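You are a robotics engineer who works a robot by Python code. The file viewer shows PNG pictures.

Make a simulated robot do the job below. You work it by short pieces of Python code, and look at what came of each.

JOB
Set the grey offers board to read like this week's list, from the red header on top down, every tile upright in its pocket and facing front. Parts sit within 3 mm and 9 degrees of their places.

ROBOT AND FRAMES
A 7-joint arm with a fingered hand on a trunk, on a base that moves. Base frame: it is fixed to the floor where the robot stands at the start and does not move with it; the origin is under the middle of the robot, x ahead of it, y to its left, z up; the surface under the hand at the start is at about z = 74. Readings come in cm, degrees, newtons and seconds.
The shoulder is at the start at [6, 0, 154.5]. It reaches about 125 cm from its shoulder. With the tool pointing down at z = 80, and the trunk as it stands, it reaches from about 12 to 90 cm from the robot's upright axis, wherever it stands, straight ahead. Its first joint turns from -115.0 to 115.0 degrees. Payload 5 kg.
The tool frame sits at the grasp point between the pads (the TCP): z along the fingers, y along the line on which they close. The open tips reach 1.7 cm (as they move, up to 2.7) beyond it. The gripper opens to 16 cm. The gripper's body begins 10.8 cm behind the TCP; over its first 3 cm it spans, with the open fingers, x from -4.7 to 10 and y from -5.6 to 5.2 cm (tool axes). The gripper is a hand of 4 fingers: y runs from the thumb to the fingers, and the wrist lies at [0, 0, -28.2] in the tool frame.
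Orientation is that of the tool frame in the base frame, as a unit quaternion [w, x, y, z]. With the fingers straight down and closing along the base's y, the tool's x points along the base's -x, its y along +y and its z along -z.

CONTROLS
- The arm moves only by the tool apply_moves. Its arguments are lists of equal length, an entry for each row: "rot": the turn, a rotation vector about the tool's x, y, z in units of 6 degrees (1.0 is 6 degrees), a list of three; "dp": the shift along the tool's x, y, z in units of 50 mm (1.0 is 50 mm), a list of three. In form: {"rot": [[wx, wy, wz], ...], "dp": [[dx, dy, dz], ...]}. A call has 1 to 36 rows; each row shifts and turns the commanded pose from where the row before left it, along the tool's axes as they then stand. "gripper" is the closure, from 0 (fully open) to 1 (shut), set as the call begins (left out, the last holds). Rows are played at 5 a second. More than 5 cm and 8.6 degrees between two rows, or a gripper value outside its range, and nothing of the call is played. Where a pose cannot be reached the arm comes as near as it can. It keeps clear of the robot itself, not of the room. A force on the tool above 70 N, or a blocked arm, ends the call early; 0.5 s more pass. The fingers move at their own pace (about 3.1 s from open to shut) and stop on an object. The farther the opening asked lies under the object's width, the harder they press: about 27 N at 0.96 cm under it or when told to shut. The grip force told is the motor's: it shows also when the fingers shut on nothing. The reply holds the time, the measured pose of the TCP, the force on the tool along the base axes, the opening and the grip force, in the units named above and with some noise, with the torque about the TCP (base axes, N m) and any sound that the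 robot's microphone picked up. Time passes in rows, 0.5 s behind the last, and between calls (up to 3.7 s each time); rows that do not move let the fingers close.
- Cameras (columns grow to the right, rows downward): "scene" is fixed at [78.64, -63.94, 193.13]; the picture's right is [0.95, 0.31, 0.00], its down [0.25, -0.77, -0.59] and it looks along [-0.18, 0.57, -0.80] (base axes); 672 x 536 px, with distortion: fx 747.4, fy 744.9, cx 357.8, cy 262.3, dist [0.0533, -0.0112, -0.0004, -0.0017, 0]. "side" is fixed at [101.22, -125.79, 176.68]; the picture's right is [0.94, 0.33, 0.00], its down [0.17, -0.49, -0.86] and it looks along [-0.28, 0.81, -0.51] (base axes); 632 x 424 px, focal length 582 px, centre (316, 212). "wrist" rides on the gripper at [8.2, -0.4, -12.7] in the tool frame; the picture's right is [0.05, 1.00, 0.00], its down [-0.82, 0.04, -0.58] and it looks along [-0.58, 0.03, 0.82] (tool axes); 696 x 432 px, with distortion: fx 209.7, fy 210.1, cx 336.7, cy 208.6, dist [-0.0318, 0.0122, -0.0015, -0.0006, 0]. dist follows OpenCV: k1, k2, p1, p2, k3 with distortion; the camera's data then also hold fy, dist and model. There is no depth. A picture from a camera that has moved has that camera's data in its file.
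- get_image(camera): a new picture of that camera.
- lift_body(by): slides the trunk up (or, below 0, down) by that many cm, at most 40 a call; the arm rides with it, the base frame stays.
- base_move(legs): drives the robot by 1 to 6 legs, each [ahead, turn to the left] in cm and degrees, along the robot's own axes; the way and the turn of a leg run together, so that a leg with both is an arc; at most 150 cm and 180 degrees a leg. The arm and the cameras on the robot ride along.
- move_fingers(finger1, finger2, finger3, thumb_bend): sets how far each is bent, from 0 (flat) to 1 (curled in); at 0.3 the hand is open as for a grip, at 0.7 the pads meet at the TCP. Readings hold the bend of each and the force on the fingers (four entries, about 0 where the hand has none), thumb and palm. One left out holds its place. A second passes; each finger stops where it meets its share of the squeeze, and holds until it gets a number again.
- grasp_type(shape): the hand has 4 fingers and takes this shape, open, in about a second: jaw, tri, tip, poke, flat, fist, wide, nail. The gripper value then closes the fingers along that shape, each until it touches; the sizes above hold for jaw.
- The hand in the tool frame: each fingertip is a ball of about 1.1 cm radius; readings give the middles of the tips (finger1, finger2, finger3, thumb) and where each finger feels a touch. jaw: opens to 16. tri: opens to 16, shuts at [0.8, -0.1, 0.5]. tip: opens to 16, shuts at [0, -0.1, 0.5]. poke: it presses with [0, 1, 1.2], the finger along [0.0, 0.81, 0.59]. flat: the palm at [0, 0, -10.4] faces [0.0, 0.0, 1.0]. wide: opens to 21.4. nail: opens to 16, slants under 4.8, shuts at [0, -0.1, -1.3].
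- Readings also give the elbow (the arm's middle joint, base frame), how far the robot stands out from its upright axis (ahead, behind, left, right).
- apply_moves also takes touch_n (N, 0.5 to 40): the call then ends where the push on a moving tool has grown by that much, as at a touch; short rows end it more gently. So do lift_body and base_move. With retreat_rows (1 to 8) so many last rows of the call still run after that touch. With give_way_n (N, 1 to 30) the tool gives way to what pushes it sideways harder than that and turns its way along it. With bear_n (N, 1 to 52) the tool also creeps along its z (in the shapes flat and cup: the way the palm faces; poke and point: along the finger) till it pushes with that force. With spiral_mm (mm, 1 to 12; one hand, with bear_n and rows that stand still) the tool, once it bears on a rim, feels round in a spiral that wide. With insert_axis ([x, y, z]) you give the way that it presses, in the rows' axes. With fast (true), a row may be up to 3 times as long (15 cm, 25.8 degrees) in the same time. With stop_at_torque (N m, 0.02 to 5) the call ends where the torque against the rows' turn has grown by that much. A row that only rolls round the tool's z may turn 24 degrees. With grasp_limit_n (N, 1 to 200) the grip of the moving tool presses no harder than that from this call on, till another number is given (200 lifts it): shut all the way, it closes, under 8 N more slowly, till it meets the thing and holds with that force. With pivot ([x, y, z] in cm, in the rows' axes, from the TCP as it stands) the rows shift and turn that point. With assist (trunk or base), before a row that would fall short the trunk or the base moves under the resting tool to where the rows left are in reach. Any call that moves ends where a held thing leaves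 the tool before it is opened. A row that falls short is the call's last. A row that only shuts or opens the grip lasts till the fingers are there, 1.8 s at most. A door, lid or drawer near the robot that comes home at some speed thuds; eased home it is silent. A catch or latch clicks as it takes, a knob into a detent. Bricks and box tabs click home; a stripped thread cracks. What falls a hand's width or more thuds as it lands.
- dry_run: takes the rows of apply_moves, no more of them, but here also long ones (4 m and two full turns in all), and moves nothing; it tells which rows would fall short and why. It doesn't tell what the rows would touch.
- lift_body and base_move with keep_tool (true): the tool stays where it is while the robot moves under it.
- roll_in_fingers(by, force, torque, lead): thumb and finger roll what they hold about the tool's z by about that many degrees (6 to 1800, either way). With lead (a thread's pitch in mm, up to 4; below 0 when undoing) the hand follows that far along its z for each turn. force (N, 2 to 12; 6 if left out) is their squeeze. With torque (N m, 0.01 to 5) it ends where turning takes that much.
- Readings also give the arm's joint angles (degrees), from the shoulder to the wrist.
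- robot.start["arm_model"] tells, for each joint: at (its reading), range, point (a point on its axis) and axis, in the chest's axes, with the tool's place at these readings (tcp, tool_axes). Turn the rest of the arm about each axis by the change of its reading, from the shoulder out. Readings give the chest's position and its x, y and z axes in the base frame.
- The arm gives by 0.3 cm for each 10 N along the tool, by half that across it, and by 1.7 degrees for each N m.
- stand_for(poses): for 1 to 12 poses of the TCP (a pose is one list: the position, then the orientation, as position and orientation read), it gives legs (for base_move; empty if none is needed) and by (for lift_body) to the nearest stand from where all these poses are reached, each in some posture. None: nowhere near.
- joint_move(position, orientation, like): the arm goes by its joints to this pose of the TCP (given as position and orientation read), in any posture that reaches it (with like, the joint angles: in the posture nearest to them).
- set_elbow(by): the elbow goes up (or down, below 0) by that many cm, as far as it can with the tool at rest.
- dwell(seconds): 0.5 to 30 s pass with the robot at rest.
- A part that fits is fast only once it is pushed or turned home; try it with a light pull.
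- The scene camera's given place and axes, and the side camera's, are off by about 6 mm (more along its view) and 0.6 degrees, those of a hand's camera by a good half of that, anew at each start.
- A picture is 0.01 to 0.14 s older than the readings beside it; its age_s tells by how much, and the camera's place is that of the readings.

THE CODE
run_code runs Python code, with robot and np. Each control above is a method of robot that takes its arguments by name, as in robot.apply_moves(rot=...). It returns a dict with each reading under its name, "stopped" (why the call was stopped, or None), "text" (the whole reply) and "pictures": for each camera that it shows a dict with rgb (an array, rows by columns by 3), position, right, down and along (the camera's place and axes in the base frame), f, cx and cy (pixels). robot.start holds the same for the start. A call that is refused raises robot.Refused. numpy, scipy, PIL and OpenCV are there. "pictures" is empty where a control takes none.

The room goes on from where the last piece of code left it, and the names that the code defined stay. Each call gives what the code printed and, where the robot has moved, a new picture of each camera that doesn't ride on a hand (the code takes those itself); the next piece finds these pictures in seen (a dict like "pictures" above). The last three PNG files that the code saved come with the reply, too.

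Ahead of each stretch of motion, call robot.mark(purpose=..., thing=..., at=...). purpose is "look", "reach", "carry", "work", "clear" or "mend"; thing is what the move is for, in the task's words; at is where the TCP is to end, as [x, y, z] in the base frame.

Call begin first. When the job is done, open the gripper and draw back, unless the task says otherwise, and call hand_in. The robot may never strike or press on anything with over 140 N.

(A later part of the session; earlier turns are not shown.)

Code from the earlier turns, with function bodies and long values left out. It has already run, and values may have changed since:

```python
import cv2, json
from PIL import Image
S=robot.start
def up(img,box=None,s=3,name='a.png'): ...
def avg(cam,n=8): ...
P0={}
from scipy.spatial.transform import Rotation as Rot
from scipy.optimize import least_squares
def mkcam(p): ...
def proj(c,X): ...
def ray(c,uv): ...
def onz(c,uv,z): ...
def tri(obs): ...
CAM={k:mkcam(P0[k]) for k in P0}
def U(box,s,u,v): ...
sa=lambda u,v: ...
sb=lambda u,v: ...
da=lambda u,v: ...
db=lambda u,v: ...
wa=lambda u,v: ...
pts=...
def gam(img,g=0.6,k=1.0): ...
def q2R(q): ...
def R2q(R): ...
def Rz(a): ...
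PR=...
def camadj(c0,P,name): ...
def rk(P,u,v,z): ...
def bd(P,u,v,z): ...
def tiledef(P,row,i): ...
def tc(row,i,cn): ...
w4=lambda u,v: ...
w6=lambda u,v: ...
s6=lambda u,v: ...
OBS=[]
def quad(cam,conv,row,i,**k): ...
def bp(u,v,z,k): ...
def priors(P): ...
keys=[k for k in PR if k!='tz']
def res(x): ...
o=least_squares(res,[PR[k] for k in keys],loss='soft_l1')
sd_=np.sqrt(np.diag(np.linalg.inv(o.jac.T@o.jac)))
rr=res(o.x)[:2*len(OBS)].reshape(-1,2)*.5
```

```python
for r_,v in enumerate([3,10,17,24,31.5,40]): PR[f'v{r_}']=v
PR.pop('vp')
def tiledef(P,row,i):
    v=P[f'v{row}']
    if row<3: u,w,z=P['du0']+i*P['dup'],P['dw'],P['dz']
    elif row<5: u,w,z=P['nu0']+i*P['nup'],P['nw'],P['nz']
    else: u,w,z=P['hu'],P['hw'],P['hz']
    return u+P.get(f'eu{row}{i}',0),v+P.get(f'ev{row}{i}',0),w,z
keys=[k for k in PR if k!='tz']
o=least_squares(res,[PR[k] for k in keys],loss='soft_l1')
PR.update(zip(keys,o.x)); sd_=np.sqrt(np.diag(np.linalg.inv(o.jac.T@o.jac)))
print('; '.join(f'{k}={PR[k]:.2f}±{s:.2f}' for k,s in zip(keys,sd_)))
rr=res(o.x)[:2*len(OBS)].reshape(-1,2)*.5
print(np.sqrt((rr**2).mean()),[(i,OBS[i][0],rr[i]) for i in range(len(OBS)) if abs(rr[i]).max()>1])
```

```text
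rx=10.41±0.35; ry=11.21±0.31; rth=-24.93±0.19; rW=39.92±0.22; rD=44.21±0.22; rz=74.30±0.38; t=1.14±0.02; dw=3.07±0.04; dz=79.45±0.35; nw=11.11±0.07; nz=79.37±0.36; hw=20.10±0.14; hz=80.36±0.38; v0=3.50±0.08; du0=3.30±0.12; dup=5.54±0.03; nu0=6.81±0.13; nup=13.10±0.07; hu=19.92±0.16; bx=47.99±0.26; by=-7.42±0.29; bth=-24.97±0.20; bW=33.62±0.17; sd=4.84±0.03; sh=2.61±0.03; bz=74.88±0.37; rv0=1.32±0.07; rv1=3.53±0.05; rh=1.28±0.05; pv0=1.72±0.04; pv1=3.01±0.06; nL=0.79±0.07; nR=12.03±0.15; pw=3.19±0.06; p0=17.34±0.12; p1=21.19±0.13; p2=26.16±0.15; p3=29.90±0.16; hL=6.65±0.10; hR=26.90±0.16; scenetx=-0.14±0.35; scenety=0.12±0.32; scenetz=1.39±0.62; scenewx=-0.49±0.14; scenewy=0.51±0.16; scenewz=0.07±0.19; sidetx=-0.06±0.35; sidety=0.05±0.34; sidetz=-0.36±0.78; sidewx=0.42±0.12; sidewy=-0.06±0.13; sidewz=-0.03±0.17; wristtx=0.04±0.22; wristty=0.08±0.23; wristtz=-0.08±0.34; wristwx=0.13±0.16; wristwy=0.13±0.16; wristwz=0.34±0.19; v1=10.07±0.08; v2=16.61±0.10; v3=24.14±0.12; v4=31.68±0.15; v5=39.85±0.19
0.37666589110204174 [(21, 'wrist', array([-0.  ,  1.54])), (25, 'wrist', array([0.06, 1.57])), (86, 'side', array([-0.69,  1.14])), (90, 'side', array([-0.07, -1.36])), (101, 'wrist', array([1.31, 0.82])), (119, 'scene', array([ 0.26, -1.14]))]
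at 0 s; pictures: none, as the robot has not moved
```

```python
T0p=np.array(S['position']); T0R=q2R(S['orientation'])
cw=CAM['wrist']
ct=dict(cw); ct['C']=(cw['C']-T0p)@T0R; ct['R']=cw['R']@T0R
print(ct['C'],ct['R'])
def onx(c,uv,x):
    d=ray(c,uv); t=(x-c['C'][0])/d[0]; return c['C']+d*t
for n,uv,x in [('th mid',(386,456),1.4),('th dist',(402,375),1.2),('f1 mid',(1055,385),4.2),('f1 dist',(1000,317),4.1)]:
    print(n,onx(ct,wa(*uv),x))
im=up(gam(P0['wrist']['f32'],0.6),(130,120,620,380),3,'a.png')
for t in S['fingertips']:
    p=(proj(ct,t)-[130,120]+.5)*3; cv2.circle(im,tuple(int(a) for a in p),4,(255,0,0),-1)
Image.fromarray(im).save('a.png')
up(gam(P0['side']['f32'],0.6),(290,0,380,145),7,'b.png')
up(gam(P0['scene']['f32'],0.6),(330,0,450,115),8,'c.png')
def Rtool(yaw,tilt=0):
    # fingers down, y toward the back of the board; tilt>0 leans the wrist to the front
    return Rz(yaw)@Rot.from_euler('x',tilt,degrees=True).as_matrix()@np.diag([-1.,1,-1])
for name,p in [('hdr',rk(PR,20,40,80)),('8',rk(PR,3.3,3.5,79)),('b top right',bd(PR,30,2.4+3*4.84,92)),('b low right',bd(PR,30,2.4,79)),('b low right hi',bd(PR,30,2.4,90))]:
    print(name,p,robot.stand_for(poses=[list(p)+R2q(Rtool(-25))])['text'])
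```

```text
[  8.25  -0.61 -12.85] [[ 0.05  1.    0.  ]
 [-0.82  0.04 -0.58]
 [-0.58  0.03  0.82]]
th mid [ 1.4  -7.18 -5.27]
th dist [ 1.2  -9.02 -1.15]
f1 mid [ 4.2   7.69 -5.34]
f1 dist [ 4.1   9.33 -1.09]
hdr [45.4  39.06 80.  ] legs: []
by: 0.0
8 [14.88 12.99 79.  ] legs: []
by: 0.0
b top right [82.33 -4.75 92.  ] legs: [[0.0, -45.0], [10.61, 0.0], [0.0, 45.0]]
by: 0.0
b low right [ 76.2  -17.91  79.  ] legs: []
by: -20.0
b low right hi [ 76.2  -17.91  90.  ] legs: []
by: -10.0
at 0 s; pictures: scene, side, a.png, b.png, c.png
```

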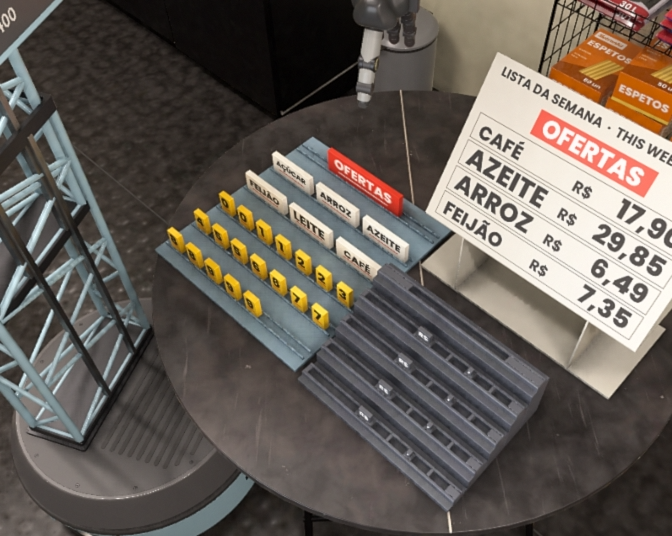

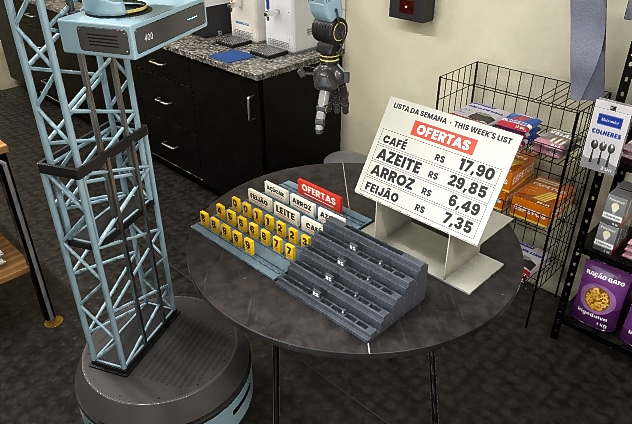

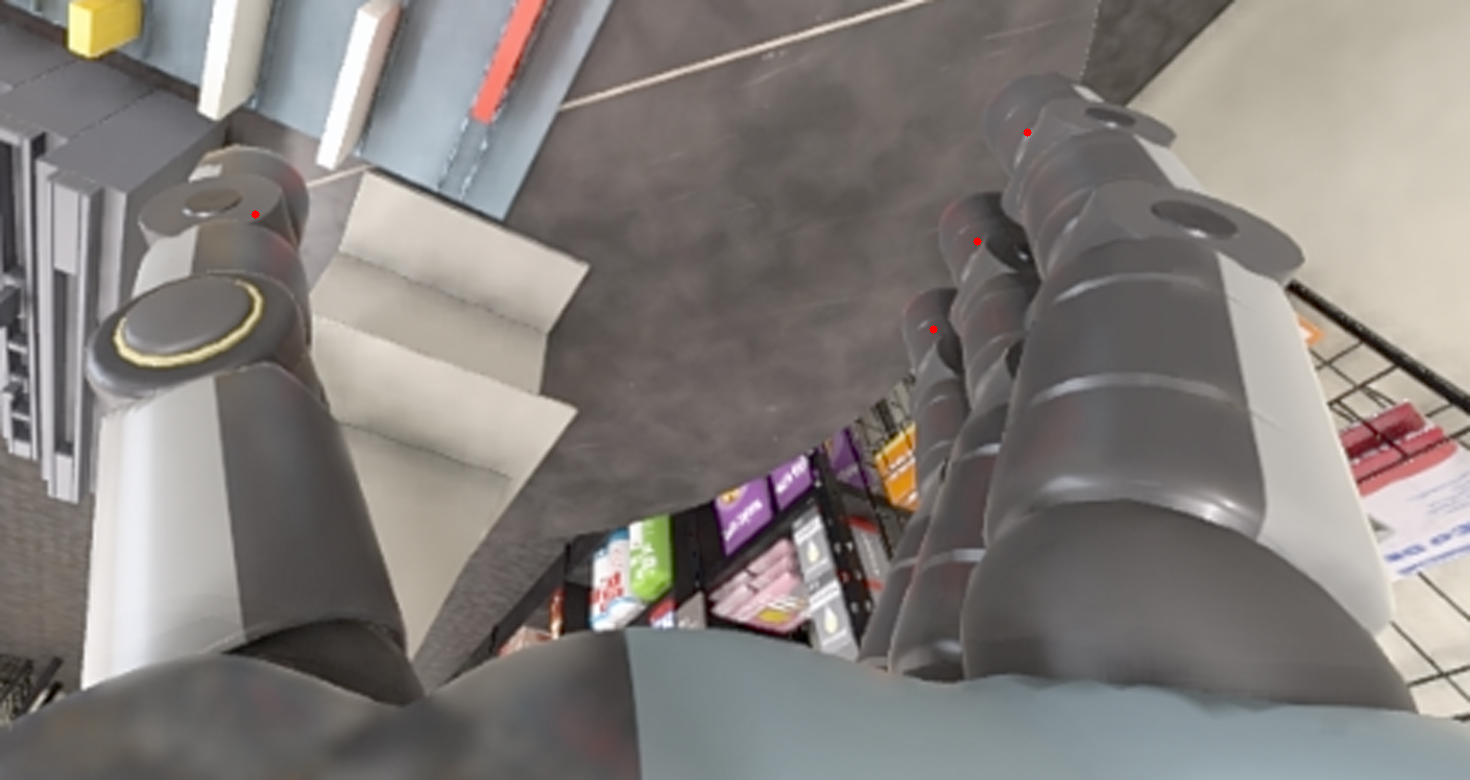

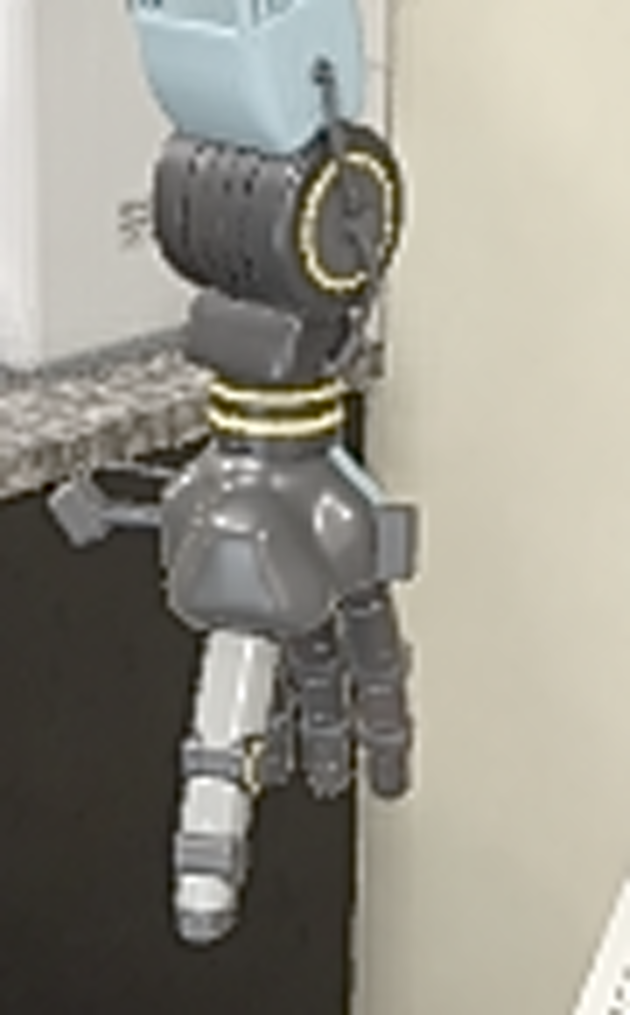

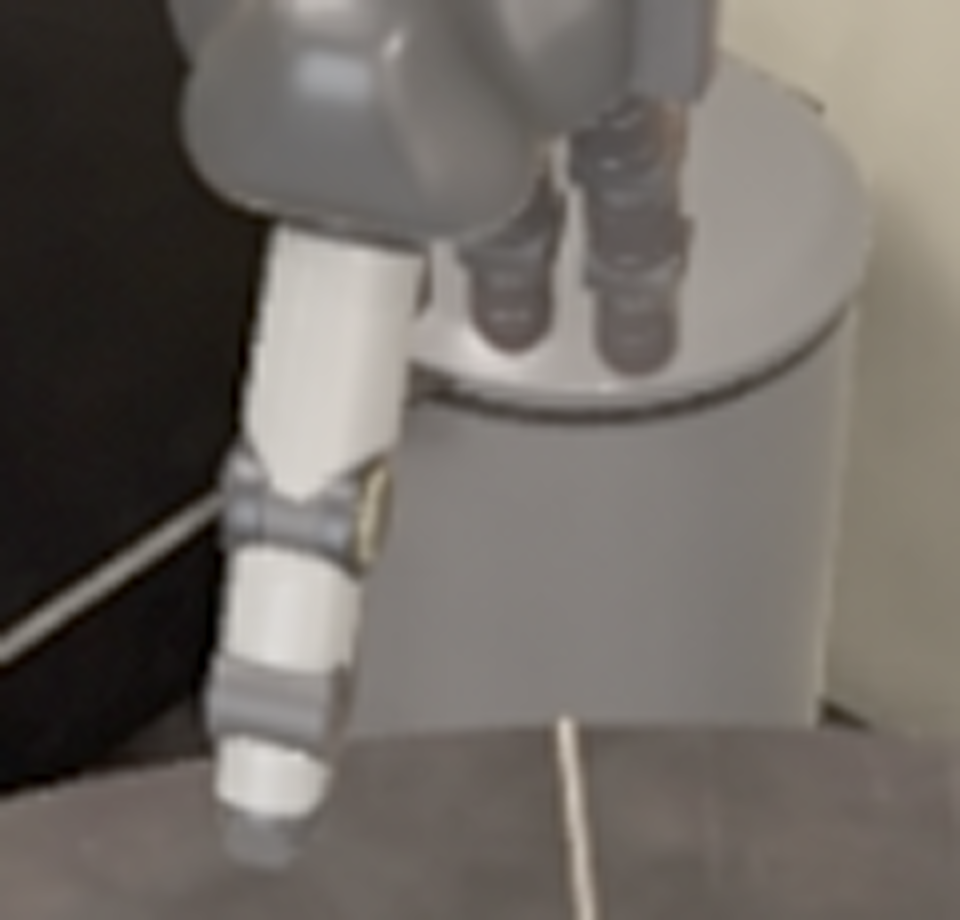

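```python
CS={c:camadj(CAM[c],PR,c) for c in CAM}
dc=lambda u,v:U((340,90),5,u,v)
def tob(X,P=None):
    P=P or PR; return Rz(P['bth']).T@(np.asarray(X)-[P['bx'],P['by'],0])
def tor(X,P=None):
    P=P or PR; return Rz(P['rth']).T@(np.asarray(X)-[P['rx'],P['ry'],0])
for n,a,b in [('BL',(427,210),dc(73,508)),('TL',(498,53),dc(254,30)),('BR',(635,352),dc(690,782))]:
    X,e=tri([(CS['scene'],np.array(a,float)),(CS['side'],b)]); print(n,X,'board',tob(X),'rack',tor(X),e)
print('board origin in rack',tor(bd(PR,0,0,0)))
CMD=dict(p=np.array([47.0,43.2,104.62]),R=np.diag([-1.,1,-1]))
def rows_for(poses,p=None,R=None):
    p=CMD['p'] if p is None else p; R=CMD['R'] if R is None else R
    dp=[];rot=[]
    for pn,Rn in poses:
        dp.append((R.T@(np.asarray(pn)-p)/5).tolist()); rot.append((np.degrees(Rot.from_matrix(R.T@Rn).as_rotvec())/6).tolist())
        p=np.asarray(pn);R=Rn
    return dict(dp=dp,rot=rot)
Rt=Rtool(-25)
seq=[rk(PR,20,40,86),rk(PR,20,40,80),rk(PR,20,40,95),bd(PR,17,22,95),bd(PR,17,22,90),bd(PR,30,17,92),bd(PR,30,17,86),bd(PR,30,2.4,90),bd(PR,30,2.4,78.5),bd(PR,20,2.4,92),rk(PR,3.3,10,90),rk(PR,3.3,10,78.5),rk(PR,8.8,3.5,78.5),rk(PR,3.3,16.6,78.5)]
print(robot.dry_run(**rows_for([(p,Rt) for p in seq]))['text'])
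Rt=Rtool(-25,12)
print(robot.dry_run(**rows_for([(p,Rt) for p in seq]))['text'])
```

```text
BL [61.53 24.98 89.37] board [-1.4  35.09 89.37] rack [40.56 34.03 89.37] [array([-0.9,  0.1]), array([ 0.6, -0.1])]
TL [ 68.16  36.83 116.65] board [ -0.39  48.63 116.65] rack [ 41.58  47.57 116.65] [array([-0.3,  0.1]), array([ 0.2, -0. ])]
BR [100.12   6.1   90.03] board [41.55 34.26 90.03] rack [83.51 33.17 90.03] [array([ 0.4, -0. ]), array([-0.2,  0.1])]
board origin in rack [41.93 -1.06  0.  ]
every row is in reach
fingertips at the last pose, as now bent (base frame): [[21.5, 34.3, 77.8], [24.3, 33.0, 77.8], [27.0, 31.7, 77.8], [16.6, 16.5, 78.1]]
every row is in reach
fingertips at the last pose, as now bent (base frame): [[21.5, 34.2, 79.7], [24.2, 32.9, 79.7], [26.9, 31.7, 79.7], [16.7, 16.8, 76.2]]
at 0 s; pictures: scene, side
```

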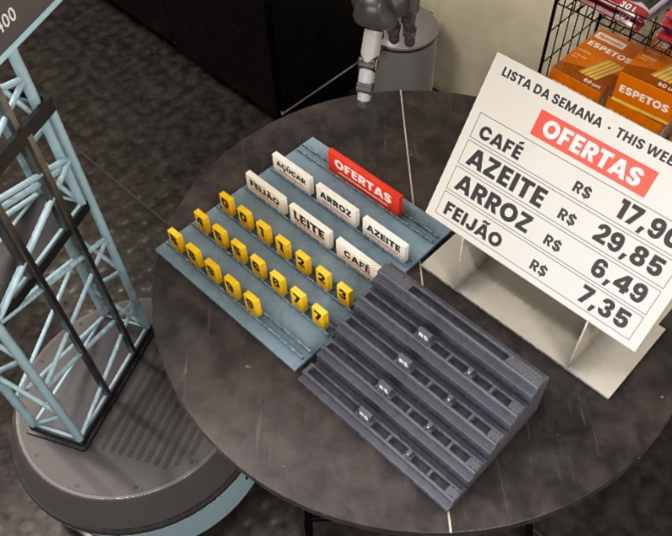

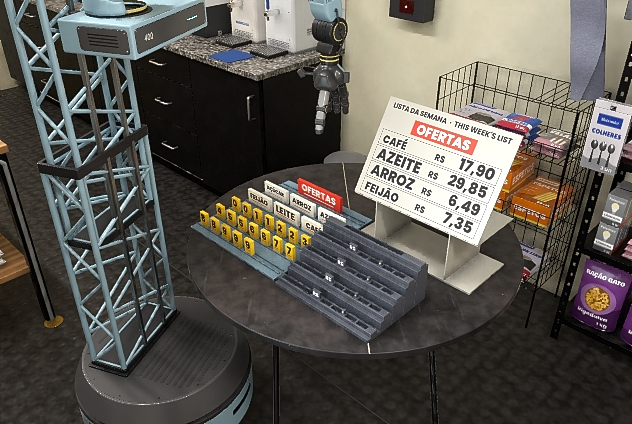

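```python
from scipy.spatial.transform import Slerp
LOG=[]
def brief(r):
    return f"t={r['time']} stop={r['stopped']} p={r['position']} F={r['contact_force']} T={r['wrist_torque']} w={r['gripper_width']} gf={r['gripper_force']}"
def play(poses,**k):
    r=robot.apply_moves(**rows_for(poses),**k)
    if r['stopped'] is None:
        CMD['p']=np.array(poses[-1][0],float); CMD['R']=poses[-1][1]
    else:
        CMD['p']=np.array(r['position'],float); CMD['R']=q2R(r['orientation'])
    LOG.append(({a:b for a,b in r.items() if a!='pictures'},dict(CMD)))
    print(brief(r)); return r
def line(p1,R1,n,ease=True):
    p0,R0=CMD['p'],CMD['R']; sl=Slerp([0,1],Rot.from_matrix([R0,R1])); out=[]
    for i in range(1,n+1):
        s=i/n
        if ease: s=.5-.5*np.cos(np.pi*s)
        out.append((p0+(np.asarray(p1)-p0)*s,sl(s).as_matrix()))
    return out
YAW=-24.95
tgt=rk(PR,PR['hu'],PR['v5'],85.5)
robot.mark(purpose='reach',thing='red header OFERTAS',at=tgt.tolist())
r=play(line(tgt,Rtool(YAW),11),gripper=0.8)
print(r['text']); print(tgt,R2q(Rtool(YAW)))
W=[]
def wpic(n=3):
    p,_=avg('wrist',n); p['cmd']=dict(CMD); p['read']=LOG[-1][0]; W.append(p); return p
p=wpic()
print({a:b for a,b in p.items() if a in('position','right','down','along')})
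up(gam(p['f32'],.75),None,2,'a.png')
```

```text
t=2.7 stop=None p=[45.35, 38.97, 85.4] F=[0.5, 0.5, -0.3] T=[0.01, 0.0, 0.0] w=3.48 gf=9.1
time: 2.7
position: [45.35, 38.97, 85.4]
orientation: [0.0, 0.215, 0.977, -0.003]
contact_force: [0.5, 0.5, -0.3]
wrist_torque: [0.01, 0.0, 0.0]
gripper_width: 3.48
gripper_force: 9.1
shape: jaw
bend: [0.64, 0.64, 0.64, 0.61]
finger forces: [0.1, 0.0, 0.0, 0.1, 0.0, 0.1]
fingertips: [[3.03, 2.37, 0.49], [0.0, 2.49, 0.5], [-3.01, 2.4, 0.58], [0.03, -2.87, 0.3]]
joint angles: [-44.6, 79.3, 0.2, 99.2, -10.1, 1.8, -10.6]
elbow: [41.5, 34.96, 159.55]
joints allow a turn about the tool's z of: [350.0, -310.0]
trunk travel left (down, up): [-90.0, 9.0]
robot x, y, heading: [-0.13, 0.06, 0.1]
stands out: [52.5, 31.0, 47.4, 35.0]
chest position: [0.04, 0.17, 154.48]
chest axes: [[1.0, 0.0, -0.0002], [0.0, 1.0, -0.0004], [0.0002, 0.0004, 1.0]]
[45.27 38.96 85.5 ] [np.float64(0.0), np.float64(0.21601360385313836), np.float64(0.9763903537778216), np.float64(0.0)]
{'position': array([37.68, 41.9 , 98.13]), 'right': array([ 0.37,  0.93, -0.01]), 'down': array([ 0.76, -0.3 ,  0.58]), 'along': array([ 0.53, -0.22, -0.82])}
at 3 s; pictures: scene, side, a.png
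```

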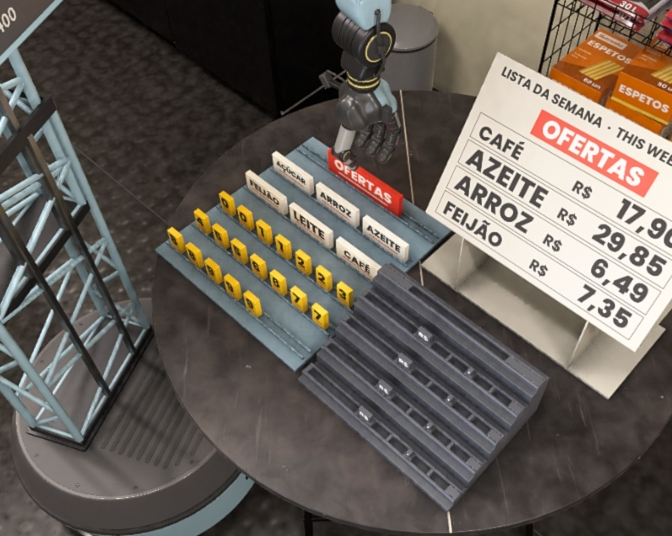

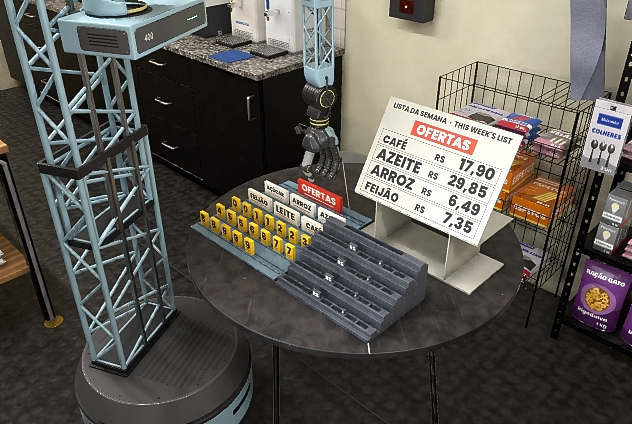

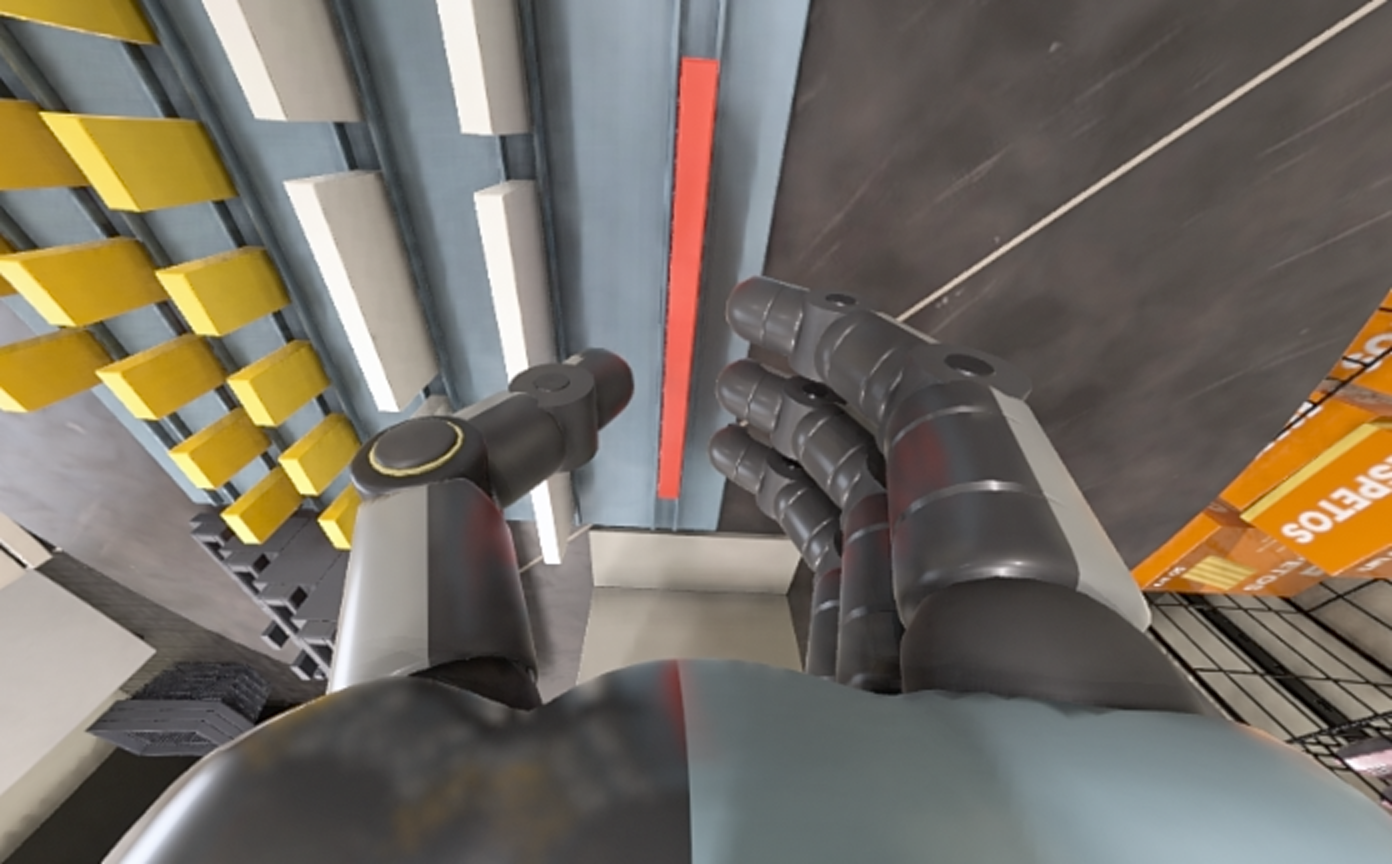

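```python
np.set_printoptions(precision=3)
def camtool(p):
    c=mkcam(p); Rtl=c['R'].T@ct0['R']   # tool axes in base
    return c['C']-Rtl@ct0['C'],Rtl
ct0=dict(ct); ct0['C']=np.array([8.2,-.4,-12.7])
pt,Rtl=camtool(W[0]); print(pt,R2q(Rtl),np.degrees(Rot.from_matrix(Rtool(YAW).T@Rtl).as_rotvec()))
print(camtool(P0['wrist'])[0])
for n,uv,x in [('th mid',(415,447),1.5),('th dist',(550,382),1.25),('f1 mid',(968,364),4.25),('f1 dist',(840,299),4.1)]:
    print(n,onx(ct0,wa(*uv),x))
up(gam(W[0]['f32'],.6),(160,120,540,300),4,'a.png')
def Rflip(yaw,tilt=0): return Rtool(yaw,tilt)@np.diag([-1.,-1,1])
Rf=Rflip(YAW)
for sg in (1,-1):
    seq=[(rk(PR,20,40,95),Rtool(YAW)),(bd(PR,17,22,97),Rtool(YAW)),(bd(PR,7,22,97),Rtool(YAW+sg*90)),(rk(PR,33,24,90),Rf),(rk(PR,33,24,79),Rf),(bd(PR,6,17,92),Rflip(YAW,10)),(rk(PR,14.4,16.6,88),Rf),(rk(PR,14.4,16.6,79),Rf),(bd(PR,30,17,88),Rflip(YAW,10)),(rk(PR,8.8,16.6,79),Rf),(rk(PR,33,31.7,79),Rf),(rk(PR,8.8,3.5,79),Rf),(rk(PR,3.3,10,79),Rf),(rk(PR,6.8,24,79),Rf),(bd(PR,30,2.4,80),Rflip(YAW,10))]
    d=robot.dry_run(**rows_for(seq)); print(sg,d['text'],d.keys())
```

```text
[45.264 38.766 85.428] [np.float64(-0.0005672508879626637), np.float64(0.21466742395112812), np.float64(0.9766839130298784), np.float64(-0.0024717097851127494)] [ 0.291  0.002 -0.158]
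[ 46.97  43.13 104.68]
th mid [ 1.5   -6.326 -4.913]
th dist [ 1.25  -3.987 -1.192]
f1 mid [ 4.25   6.276 -4.599]
f1 dist [ 4.1    4.856 -0.3  ]
Traceback (most recent call last):
  File "code10", line 16, in <module>
    d=robot.dry_run(**rows_for(seq)); print(sg,d['text'],d.keys())
Refused: row 15 goes too far
at 3 s; pictures: scene, side, a.png
```

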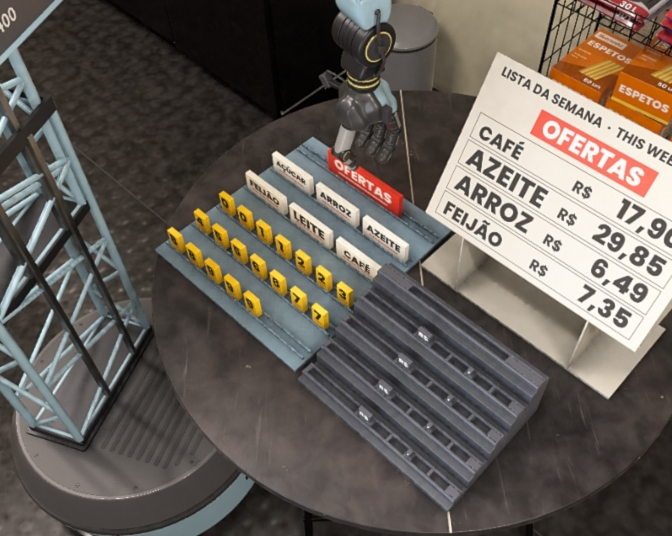

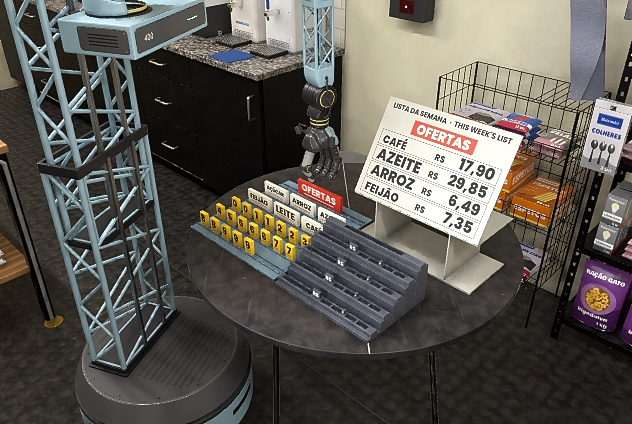

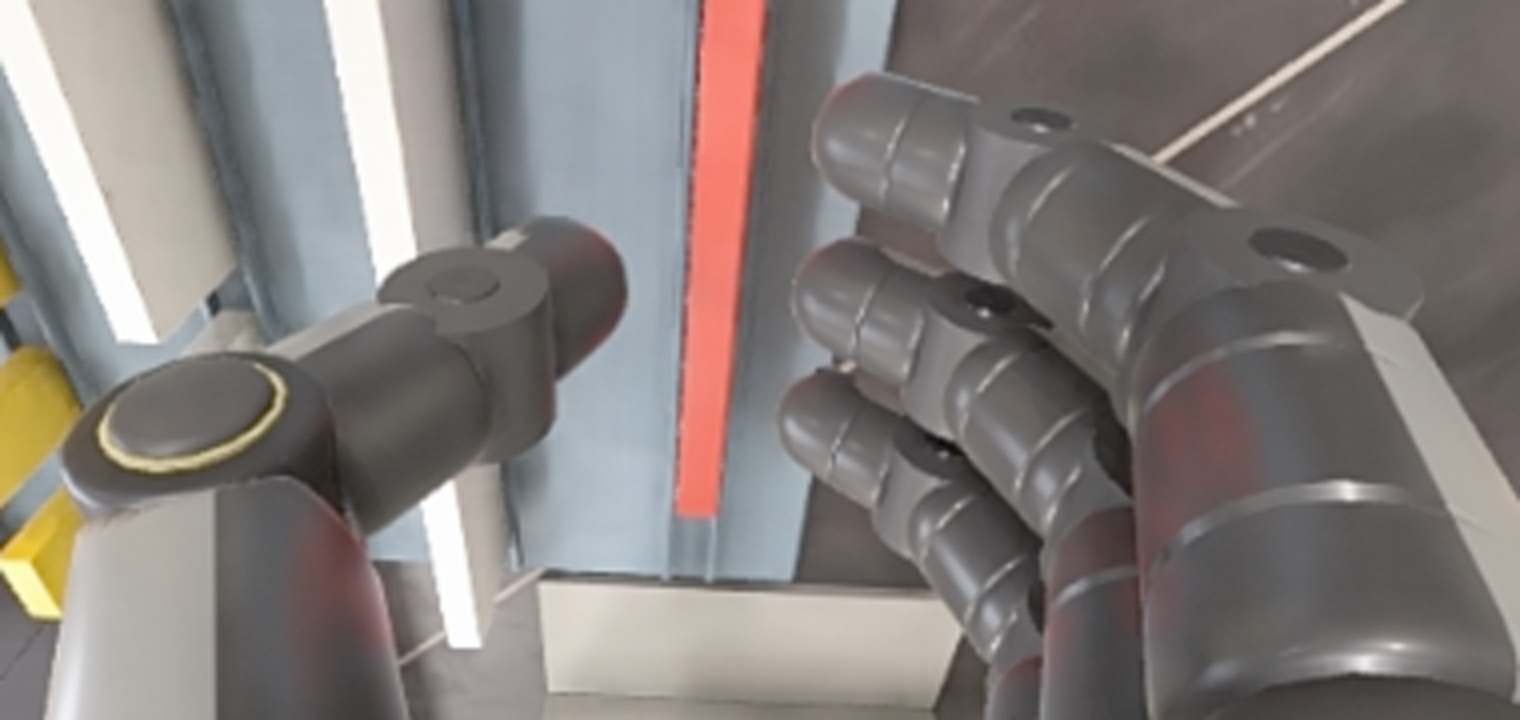

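```python
for sg in (1,-1):
    pre=[(rk(PR,20,40,95),Rtool(YAW)),(bd(PR,17,22,97),Rtool(YAW)),(bd(PR,7,22,97),Rtool(YAW+sg*90)),(rk(PR,33,24,90),Rf),(rk(PR,33,24,79),Rf)]
    for tail in ([(bd(PR,6,17,92),Rflip(YAW,10)),(rk(PR,14.4,16.6,88),Rf),(rk(PR,14.4,16.6,79),Rf),(bd(PR,30,17,88),Rflip(YAW,10)),(rk(PR,8.8,16.6,79),Rf),(rk(PR,33,31.7,79),Rf)],
                 [(rk(PR,8.8,3.5,79),Rf),(rk(PR,3.3,10,79),Rf),(rk(PR,6.8,24,79),Rf),(bd(PR,30,2.4,80),Rflip(YAW,10)),(rk(PR,20,31.7,79),Rf)]):
        d=robot.dry_run(**rows_for(pre+tail)); print(sg,d['text'])
print(d.keys())
```

```text
1 every row is in reach
fingertips at the last pose, as now bent (base frame): [[55.4, 22.6, 78.5], [52.7, 23.8, 78.5], [50.0, 25.1, 78.5], [55.0, 28.6, 78.7]]
1 every row is in reach
fingertips at the last pose, as now bent (base frame): [[43.7, 28.1, 78.5], [40.9, 29.3, 78.5], [38.2, 30.6, 78.5], [43.2, 34.1, 78.7]]
-1 every row is in reach
fingertips at the last pose, as now bent (base frame): [[55.4, 22.6, 78.5], [52.7, 23.8, 78.5], [50.0, 25.1, 78.5], [55.0, 28.6, 78.7]]
-1 every row is in reach
fingertips at the last pose, as now bent (base frame): [[43.7, 28.1, 78.5], [40.9, 29.3, 78.5], [38.2, 30.6, 78.5], [43.2, 34.1, 78.7]]
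dict_keys(['stopped', 'text', 'every row is in reach', 'fingertips at the last pose, as now bent (base frame)', 'pictures'])
at 3 s; pictures: scene, side
```

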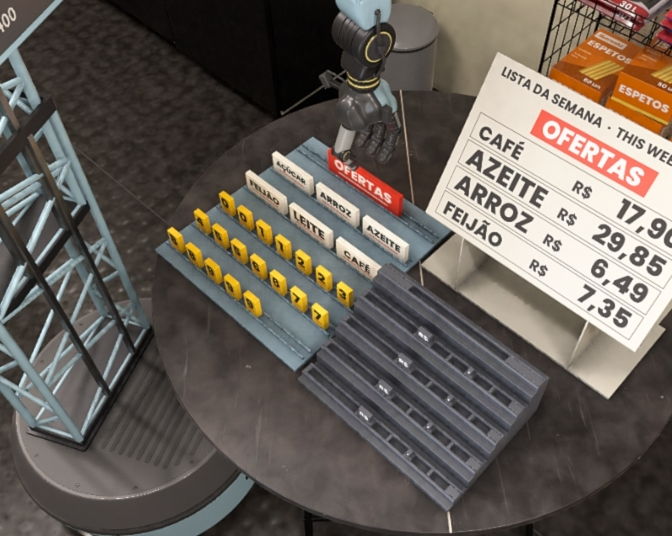

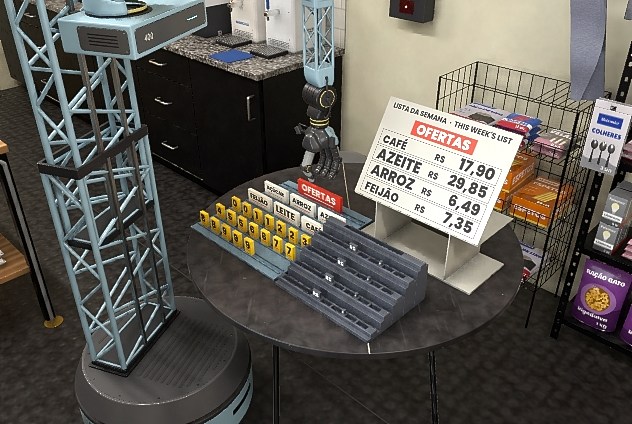

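```python
from scipy.ndimage import map_coordinates, gaussian_filter
NT=[5,7,7,3,3,1]
TILES=[(r_,i) for r_ in range(6) for i in range(NT[r_])]
for r_,i in TILES:
    PR.setdefault(f'eu{r_}{i}',0.); PR.setdefault(f'ev{r_}{i}',0.)
PR.update(sL=12.7,sR=15.0,sH=2.9,sv0=1.7,sv1=3.0,cL=23.3,cR=24.0,cH=2.6,cv0=1.7,cv1=3.0)
def boxes(P,gone=()):
    B={}
    B['plate']=('r',[0,0,P['rz']-.4],[P['rW'],P['rD'],P['rz']])
    for r_,i in TILES:
        if (r_,i) in gone: continue
        u,v,w,z=tiledef(P,r_,i); B[f'T{r_}{i}']=('r',[u-w/2,v-P['t']/2,P['rz']],[u+w/2,v+P['t']/2,z])
    for k in range(5):
        v=k*P['sd']; z=P['bz']+k*P['sh']; z1=z+P['rh']
        B[f'step{k}']=('b',[0,v,P['rz']-.4],[P['bW'],v+P['sd'],z])
        B[f'fr{k}']=('b',[0,v+P['rv0'],z],[P['bW'],v+P['pv0'],z1])
        B[f'br{k}']=('b',[0,v+P['pv1'],z],[P['bW'],v+P['rv1'],z1])
        h=P['pw']/2
        ed=[0,P['hL'],P['hR'],P['bW']] if k==4 else [0,P['nL'],P['nR']]+[x for j in range(4) for x in (P[f'p{j}']-h,P[f'p{j}']+h)]+[P['bW']]
        for j in range(0,len(ed),2): B[f'dv{k}{j//2}']=('b',[ed[j],v+P['pv0'],z],[ed[j+1],v+P['pv1'],z1])
        if k<4:
            B[f'rs{k}']=('b',[P['sL'],v+P['sv0'],z1],[P['sR'],v+P['sv1'],z+P['sH']])
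            B[f'cm{k}']=('b',[P['cL'],v+P['cv0'],z1],[P['cR'],v+P['cv1'],z+P['cH']])
    return B
def frames(P): return {'r':(Rz(P['rth']),np.array([P['rx'],P['ry'],0])),'b':(Rz(P['bth']),np.array([P['bx'],P['by'],0]))}
def barr(P,names=None,gone=()):
    B=boxes(P,gone); names=names or list(B); F=frames(P)
    lo=np.array([B[n][1] for n in names],float); hi=np.array([B[n][2] for n in names],float)
    Rb=np.array([F[B[n][0]][0] for n in names]); Ob=np.array([F[B[n][0]][1] for n in names])
    return names,lo,hi,Rb,Ob
def occluded(C,X,lo,hi,Rb,Ob,eps=.012):
    occ=np.zeros(len(X),bool)
    for l,h,R,O in zip(lo,hi,Rb,Ob):
        o=(C-O)@R; d=(X-C)@R; d=np.where(abs(d)<1e-9,1e-9,d)
        t1=(l+eps-o)/d; t2=(h-eps-o)/d
        tn=np.minimum(t1,t2).max(1); tf=np.maximum(t1,t2).min(1)
        occ|=(tn<tf)&(tn<1)&(tf>0)
    return occ
def inside(X,lo,hi,Rb,Ob):
    m=np.zeros(len(X),bool)
    for l,h,R,O in zip(lo,hi,Rb,Ob):
        Y=(X-O)@R; m|=((Y>l-1e-6)&(Y<h+1e-6)).all(1)
    return m
def edge_samples(lo,hi,Rb,Ob,step=.4):
    bi=[];w=[];ax=[];eid=[]
    for b in range(len(lo)):
        for a in range(3):
            L=hi[b,a]-lo[b,a]
            if L<.5: continue
            n=max(2,int((L-.4)/step)+1); n=min(n,45); s=np.linspace(.2/L,1-.2/L,n)
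            o=[x for x in range(3) if x!=a]
            for e0 in (0,1):
                for e1 in (0,1):
                    ww=np.zeros((n,3)); ww[:,a]=s; ww[:,o[0]]=e0; ww[:,o[1]]=e1
                    w.append(ww); bi+=[b]*n; ax+=[a]*n; eid+=[b*12+a*4+e0*2+e1]*n
    bi=np.array(bi);w=np.vstack(w);ax=np.array(ax);eid=np.array(eid)
    X=sx(bi,w,lo,hi,Rb,Ob)
    # keep only convex edges: the three neighbouring quadrants must be empty
    sg=2*w-1; sg[np.arange(len(ax)),ax]=0
    o0=np.where(ax==0,1,0); o1=np.where(ax==2,1,2); ii=np.arange(len(ax)); cnt=0
    q=[]
    for a,b_ in ((1,1),(1,-1),(-1,1)):
        d=np.zeros_like(sg); d[ii,o0]=a*sg[ii,o0]; d[ii,o1]=b_*sg[ii,o1]
        q.append(inside(X+.02*np.einsum('nij,nj->ni',Rb[bi],d),lo,hi,Rb,Ob))
    keep=~(q[0]|q[1]|q[2])
    return bi[keep],w[keep],ax[keep],eid[keep]
def sx(bi,w,lo,hi,Rb,Ob): return np.einsum('nij,nj->ni',Rb[bi],lo[bi]+w*(hi[bi]-lo[bi]))+Ob[bi]
def handcaps(read):
    ft=np.array(read['fingertips']); caps=[]
    for j in range(3):
        t=ft[j]; op=np.clip((t[1]-2.4)/6.7,-.3,1)
        d=np.array([t[0],4.86+op*4.5,-.3-op*.8]); m=np.array([t[0],6.28+op*1.4,-4.6-op*.7]); b=np.array([t[0],4.5,-10.6])
        caps+=[(t,d,1.15),(d,m,1.25),(m,b,1.45)]
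    t=ft[3]; op=np.clip((-t[1]-2.87)/6.3,-.3,1)
    d=np.array([0,-3.99-op*5.,-1.19]); m=np.array([0,-6.33-op*.85,-4.91-op*.36]); b=np.array([0,-4.2,-10.6])
    caps+=[(t,d,1.2),(d,m,1.3),(m,b,1.55)]
    return caps
def handmask(read,grow=.3):
    m=np.zeros((432,696),np.uint8); m[325:]=1
    sph=np.random.RandomState(0).randn(200,3); sph/=np.linalg.norm(sph,axis=1)[:,None]
    for a,b,r_ in handcaps(read):
        pts=np.vstack([a+sph*(r_+grow),b+sph*(r_+grow)]); pts=pts[((pts-ct0['C'])@ct0['R'][2])>1.5]
        cv2.fillConvexPoly(m,cv2.convexHull(np.round(proj(ct0,pts)).astype(np.int32)),1)
    return m>0
def findedge(img,uv,tang,nrm,rng=2.,st=.25):
    s=np.arange(-rng-1,rng+1.01,st); prof=0
    for a in (-.7,0,.7):
        Q=uv[:,None]+s[None,:,None]*nrm[:,None]+a*tang[:,None]
        prof=prof+np.stack([map_coordinates(img[...,c],[Q[...,1],Q[...,0]],order=3,prefilter=False,mode='nearest') for c in range(3)],-1)/3
    g=np.linalg.norm(prof[:,4:]-prof[:,:-4],axis=-1); ss=s[2:-2]
    gw=g*np.exp(-.5*(ss/(rng*1.0))**2)
    pk=(g[:,1:-1]>=g[:,:-2])&(g[:,1:-1]>=g[:,2:]); gw=np.where(np.pad(pk,((0,0),(1,1))),gw,0)
    j=gw.argmax(1); ok=gw.max(1)>0; j=np.clip(j,1,len(ss)-2); i=np.arange(len(j))
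    den=g[i,j-1]-2*g[i,j]+g[i,j+1]; off=np.where(den<0,.5*(g[i,j-1]-g[i,j+1])/np.minimum(den,-1e-9),0)
    return ss[j]+off*st,g[i,j],ok
def vcam(V,P):
    c=camadj(V['cam'],P,V['name'])
    if 'id' in V and V['id']+'tx' in P: c=camadj(c,P,V['id'])
    return c
def match(V,P,rng=2.,gmin=7):
    names,lo,hi,Rb,Ob=barr(P,gone=V['gone']); bi,w,ax,eid=edge_samples(lo,hi,Rb,Ob,.35 if V['name']=='wrist' else .5)
    X=sx(bi,w,lo,hi,Rb,Ob); c=vcam(V,P); Y=(X-c['C'])@c['R'].T
    uv=proj(c,X); H,Wd=V['img'].shape[:2]
    k=(Y[:,2]>3)&(np.hypot(Y[:,0],Y[:,1])<2.2*Y[:,2])&(uv[:,0]>4)&(uv[:,0]<Wd-5)&(uv[:,1]>4)&(uv[:,1]<H-5)
    bi,w,ax,eid,X,uv=[a[k] for a in (bi,w,ax,eid,X,uv)]
    k=~occluded(c['C'],X,lo,hi,Rb,Ob)
    if V.get('extra') is not None: k&=~occluded(c['C'],X,*V['extra'],eps=-.12)
    if V.get('mask') is not None: k&=~V['mask'][uv[:,1].round().astype(int),uv[:,0].round().astype(int)]
    bi,w,ax,eid,X,uv=[a[k] for a in (bi,w,ax,eid,X,uv)]
    tg=proj(c,X+.01*Rb[bi,:,ax])-uv; sc=np.linalg.norm(tg,axis=1)/.01; tg/=np.linalg.norm(tg,axis=1)[:,None]; nr=np.stack([-tg[:,1],tg[:,0]],1)
    off,g,ok=findedge(V['img'],uv,tg,nr,rng)
    k=ok&(g>gmin)&(sc>1.5)
    return dict(names=names,bi=bi[k],w=w[k],ax=ax[k],eid=eid[k],uv=(uv+off[:,None]*nr)[k],nr=nr[k],g=g[k],alluv=uv)
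def mres(V,M,P):
    names,lo,hi,Rb,Ob=barr(P,M['names'],V['gone'])
    return ((proj(vcam(V,P),sx(M['bi'],M['w'],lo,hi,Rb,Ob))-M['uv'])*M['nr']).sum(1)
VIEWS=[dict(name=n,cam=CAM[n],img=P0[n]['f32'],gone=()) for n in ('scene','side')]
VIEWS.append(dict(name='wrist',cam=CAM['wrist'],img=P0['wrist']['f32'],gone=(),mask=handmask(S)))
VIEWS.append(dict(name='wrist',cam=mkcam(W[0]),img=W[0]['f32'],gone=(),mask=handmask(W[0]['read'])))
def fit(views,keys,rngs=(2.,1.5,1.2),extra=None,verbose=True):
    for rng in rngs:
        Ms=[match(V,PR,rng) for V in views]
        wts=[]
        for M in Ms:
            _,inv,cn=np.unique(M['eid'],return_inverse=True,return_counts=True)
            wts.append(np.minimum(M['g']/25,1)**.5/np.sqrt(np.maximum(cn[inv]/3,1))/.35)
        x0=np.array([PR[k] for k in keys])
        def f(x):
            P=dict(PR); P.update(zip(keys,x))
            r=np.concatenate([mres(V,M,P)*w for V,M,w in zip(views,Ms,wts)])
            pr=priors(P)+[P[k]/.06 for k in keys if k[:2] in('eu','ev')]+list((x-x0)/.5)+(extra(P) if extra else [])
            return r,np.array(pr)
        x=x0.copy(); wall=np.concatenate(wts)
        r0,p0=f(x); J=np.array([np.concatenate(f(x+1e-4*e))-np.r_[r0,p0] for e in np.eye(len(x))]).T/1e-4
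        for it in range(6):
            r,p=f(x); rw=np.r_[1/np.sqrt(1+(r/wall/.4)**2),np.ones(len(p))]
            x=x-np.linalg.lstsq(J*rw[:,None],np.r_[r,p]*rw,rcond=None)[0]
        PR.update(zip(keys,x))
    sdv=np.sqrt(np.diag(np.linalg.inv((J*rw[:,None]).T@(J*rw[:,None]))))
    if verbose:
        print('; '.join(f'{k}={PR[k]:.2f}±{s:.2f}' for k,s in zip(keys,sdv) if k[:2] not in('eu','ev')))
        print([(len(M['bi']),round(float(np.median(abs(mres(V,M,PR)))),2)) for V,M in zip(views,Ms)])
    return Ms
def overlay(V,box,s,name,g=.7,k=1.,pts=None):
    M=match(V,PR); im=cv2.resize(gam(V['img'],g,k)[box[1]:box[3],box[0]:box[2]],None,fx=s,fy=s,interpolation=cv2.INTER_CUBIC)
    for q,col in ((M['alluv'],(0,255,0)),(pts if pts is not None else [],(255,0,255))):
        for p in q:
            p=(p-box[:2]+.5)*s-.5; cv2.circle(im,(int(round(p[0])),int(round(p[1]))),1,col,-1)
    Image.fromarray(im).save(name)
GEO=[k for k in PR if k!='tz']
Ms=fit(VIEWS,GEO,(3.,2.,1.5,1.2))
print({k:round(PR[k],2) for k in PR if k[:2] in('eu','ev') and abs(PR[k])>.03})
overlay(VIEWS[3],(0,0,460,340),3,'a.png'); overlay(VIEWS[0],(290,255,560,520),5,'b.png',.8,1.6); overlay(VIEWS[2],(55,90,215,300),6,'c.png',.7,1.3)
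```

```text
rx=10.58±0.08; ry=11.23±0.07; rth=-25.17±0.08; rW=39.91±0.07; rD=43.90±0.04; rz=74.85±0.15; t=1.19±0.01; dw=3.02±0.01; dz=79.88±0.14; nw=11.04±0.01; nz=79.84±0.15; hw=19.99±0.03; hz=80.83±0.15; v0=3.45±0.04; du0=3.48±0.06; dup=5.51±0.01; nu0=6.98±0.07; nup=13.01±0.03; hu=19.96±0.08; bx=47.94±0.07; by=-7.43±0.06; bth=-25.18±0.08; bW=33.50±0.03; sd=4.80±0.01; sh=2.60±0.00; bz=75.44±0.14; rv0=1.16±0.01; rv1=3.53±0.01; rh=1.25±0.01; pv0=1.65±0.01; pv1=3.06±0.02; nL=0.83±0.02; nR=12.03±0.02; pw=3.23±0.01; p0=17.34±0.02; p1=21.13±0.02; p2=25.94±0.02; p3=29.73±0.03; hL=6.61±0.03; hR=26.84±0.04; scenetx=-0.11±0.16; scenety=-0.06±0.13; scenetz=1.95±0.16; scenewx=-0.45±0.05; scenewy=0.52±0.06; scenewz=-0.13±0.07; sidetx=-0.06±0.23; sidety=0.11±0.16; sidetz=0.65±0.18; sidewx=0.33±0.04; sidewy=-0.06±0.06; sidewz=-0.17±0.06; wristtx=-0.32±0.03; wristty=0.27±0.09; wristtz=-0.06±0.12; wristwx=0.19±0.03; wristwy=0.29±0.06; wristwz=0.34±0.06; v1=9.95±0.03; v2=16.45±0.04; v3=23.96±0.05; v4=31.46±0.05; v5=39.49±0.07; sL=12.85±0.02; sR=15.18±0.02; sH=3.18±0.02; sv0=1.92±0.02; sv1=2.72±0.02; cL=23.26±0.03; cR=23.84±0.03; cH=2.42±0.02; cv0=1.93±0.02; cv1=2.75±0.02
[(2933, 0.17), (2947, 0.21), (2361, 0.19), (1234, 0.19)]
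{'ev20': np.float64(-0.04)}
at 3 s; pictures: a.png, b.png, c.png
```

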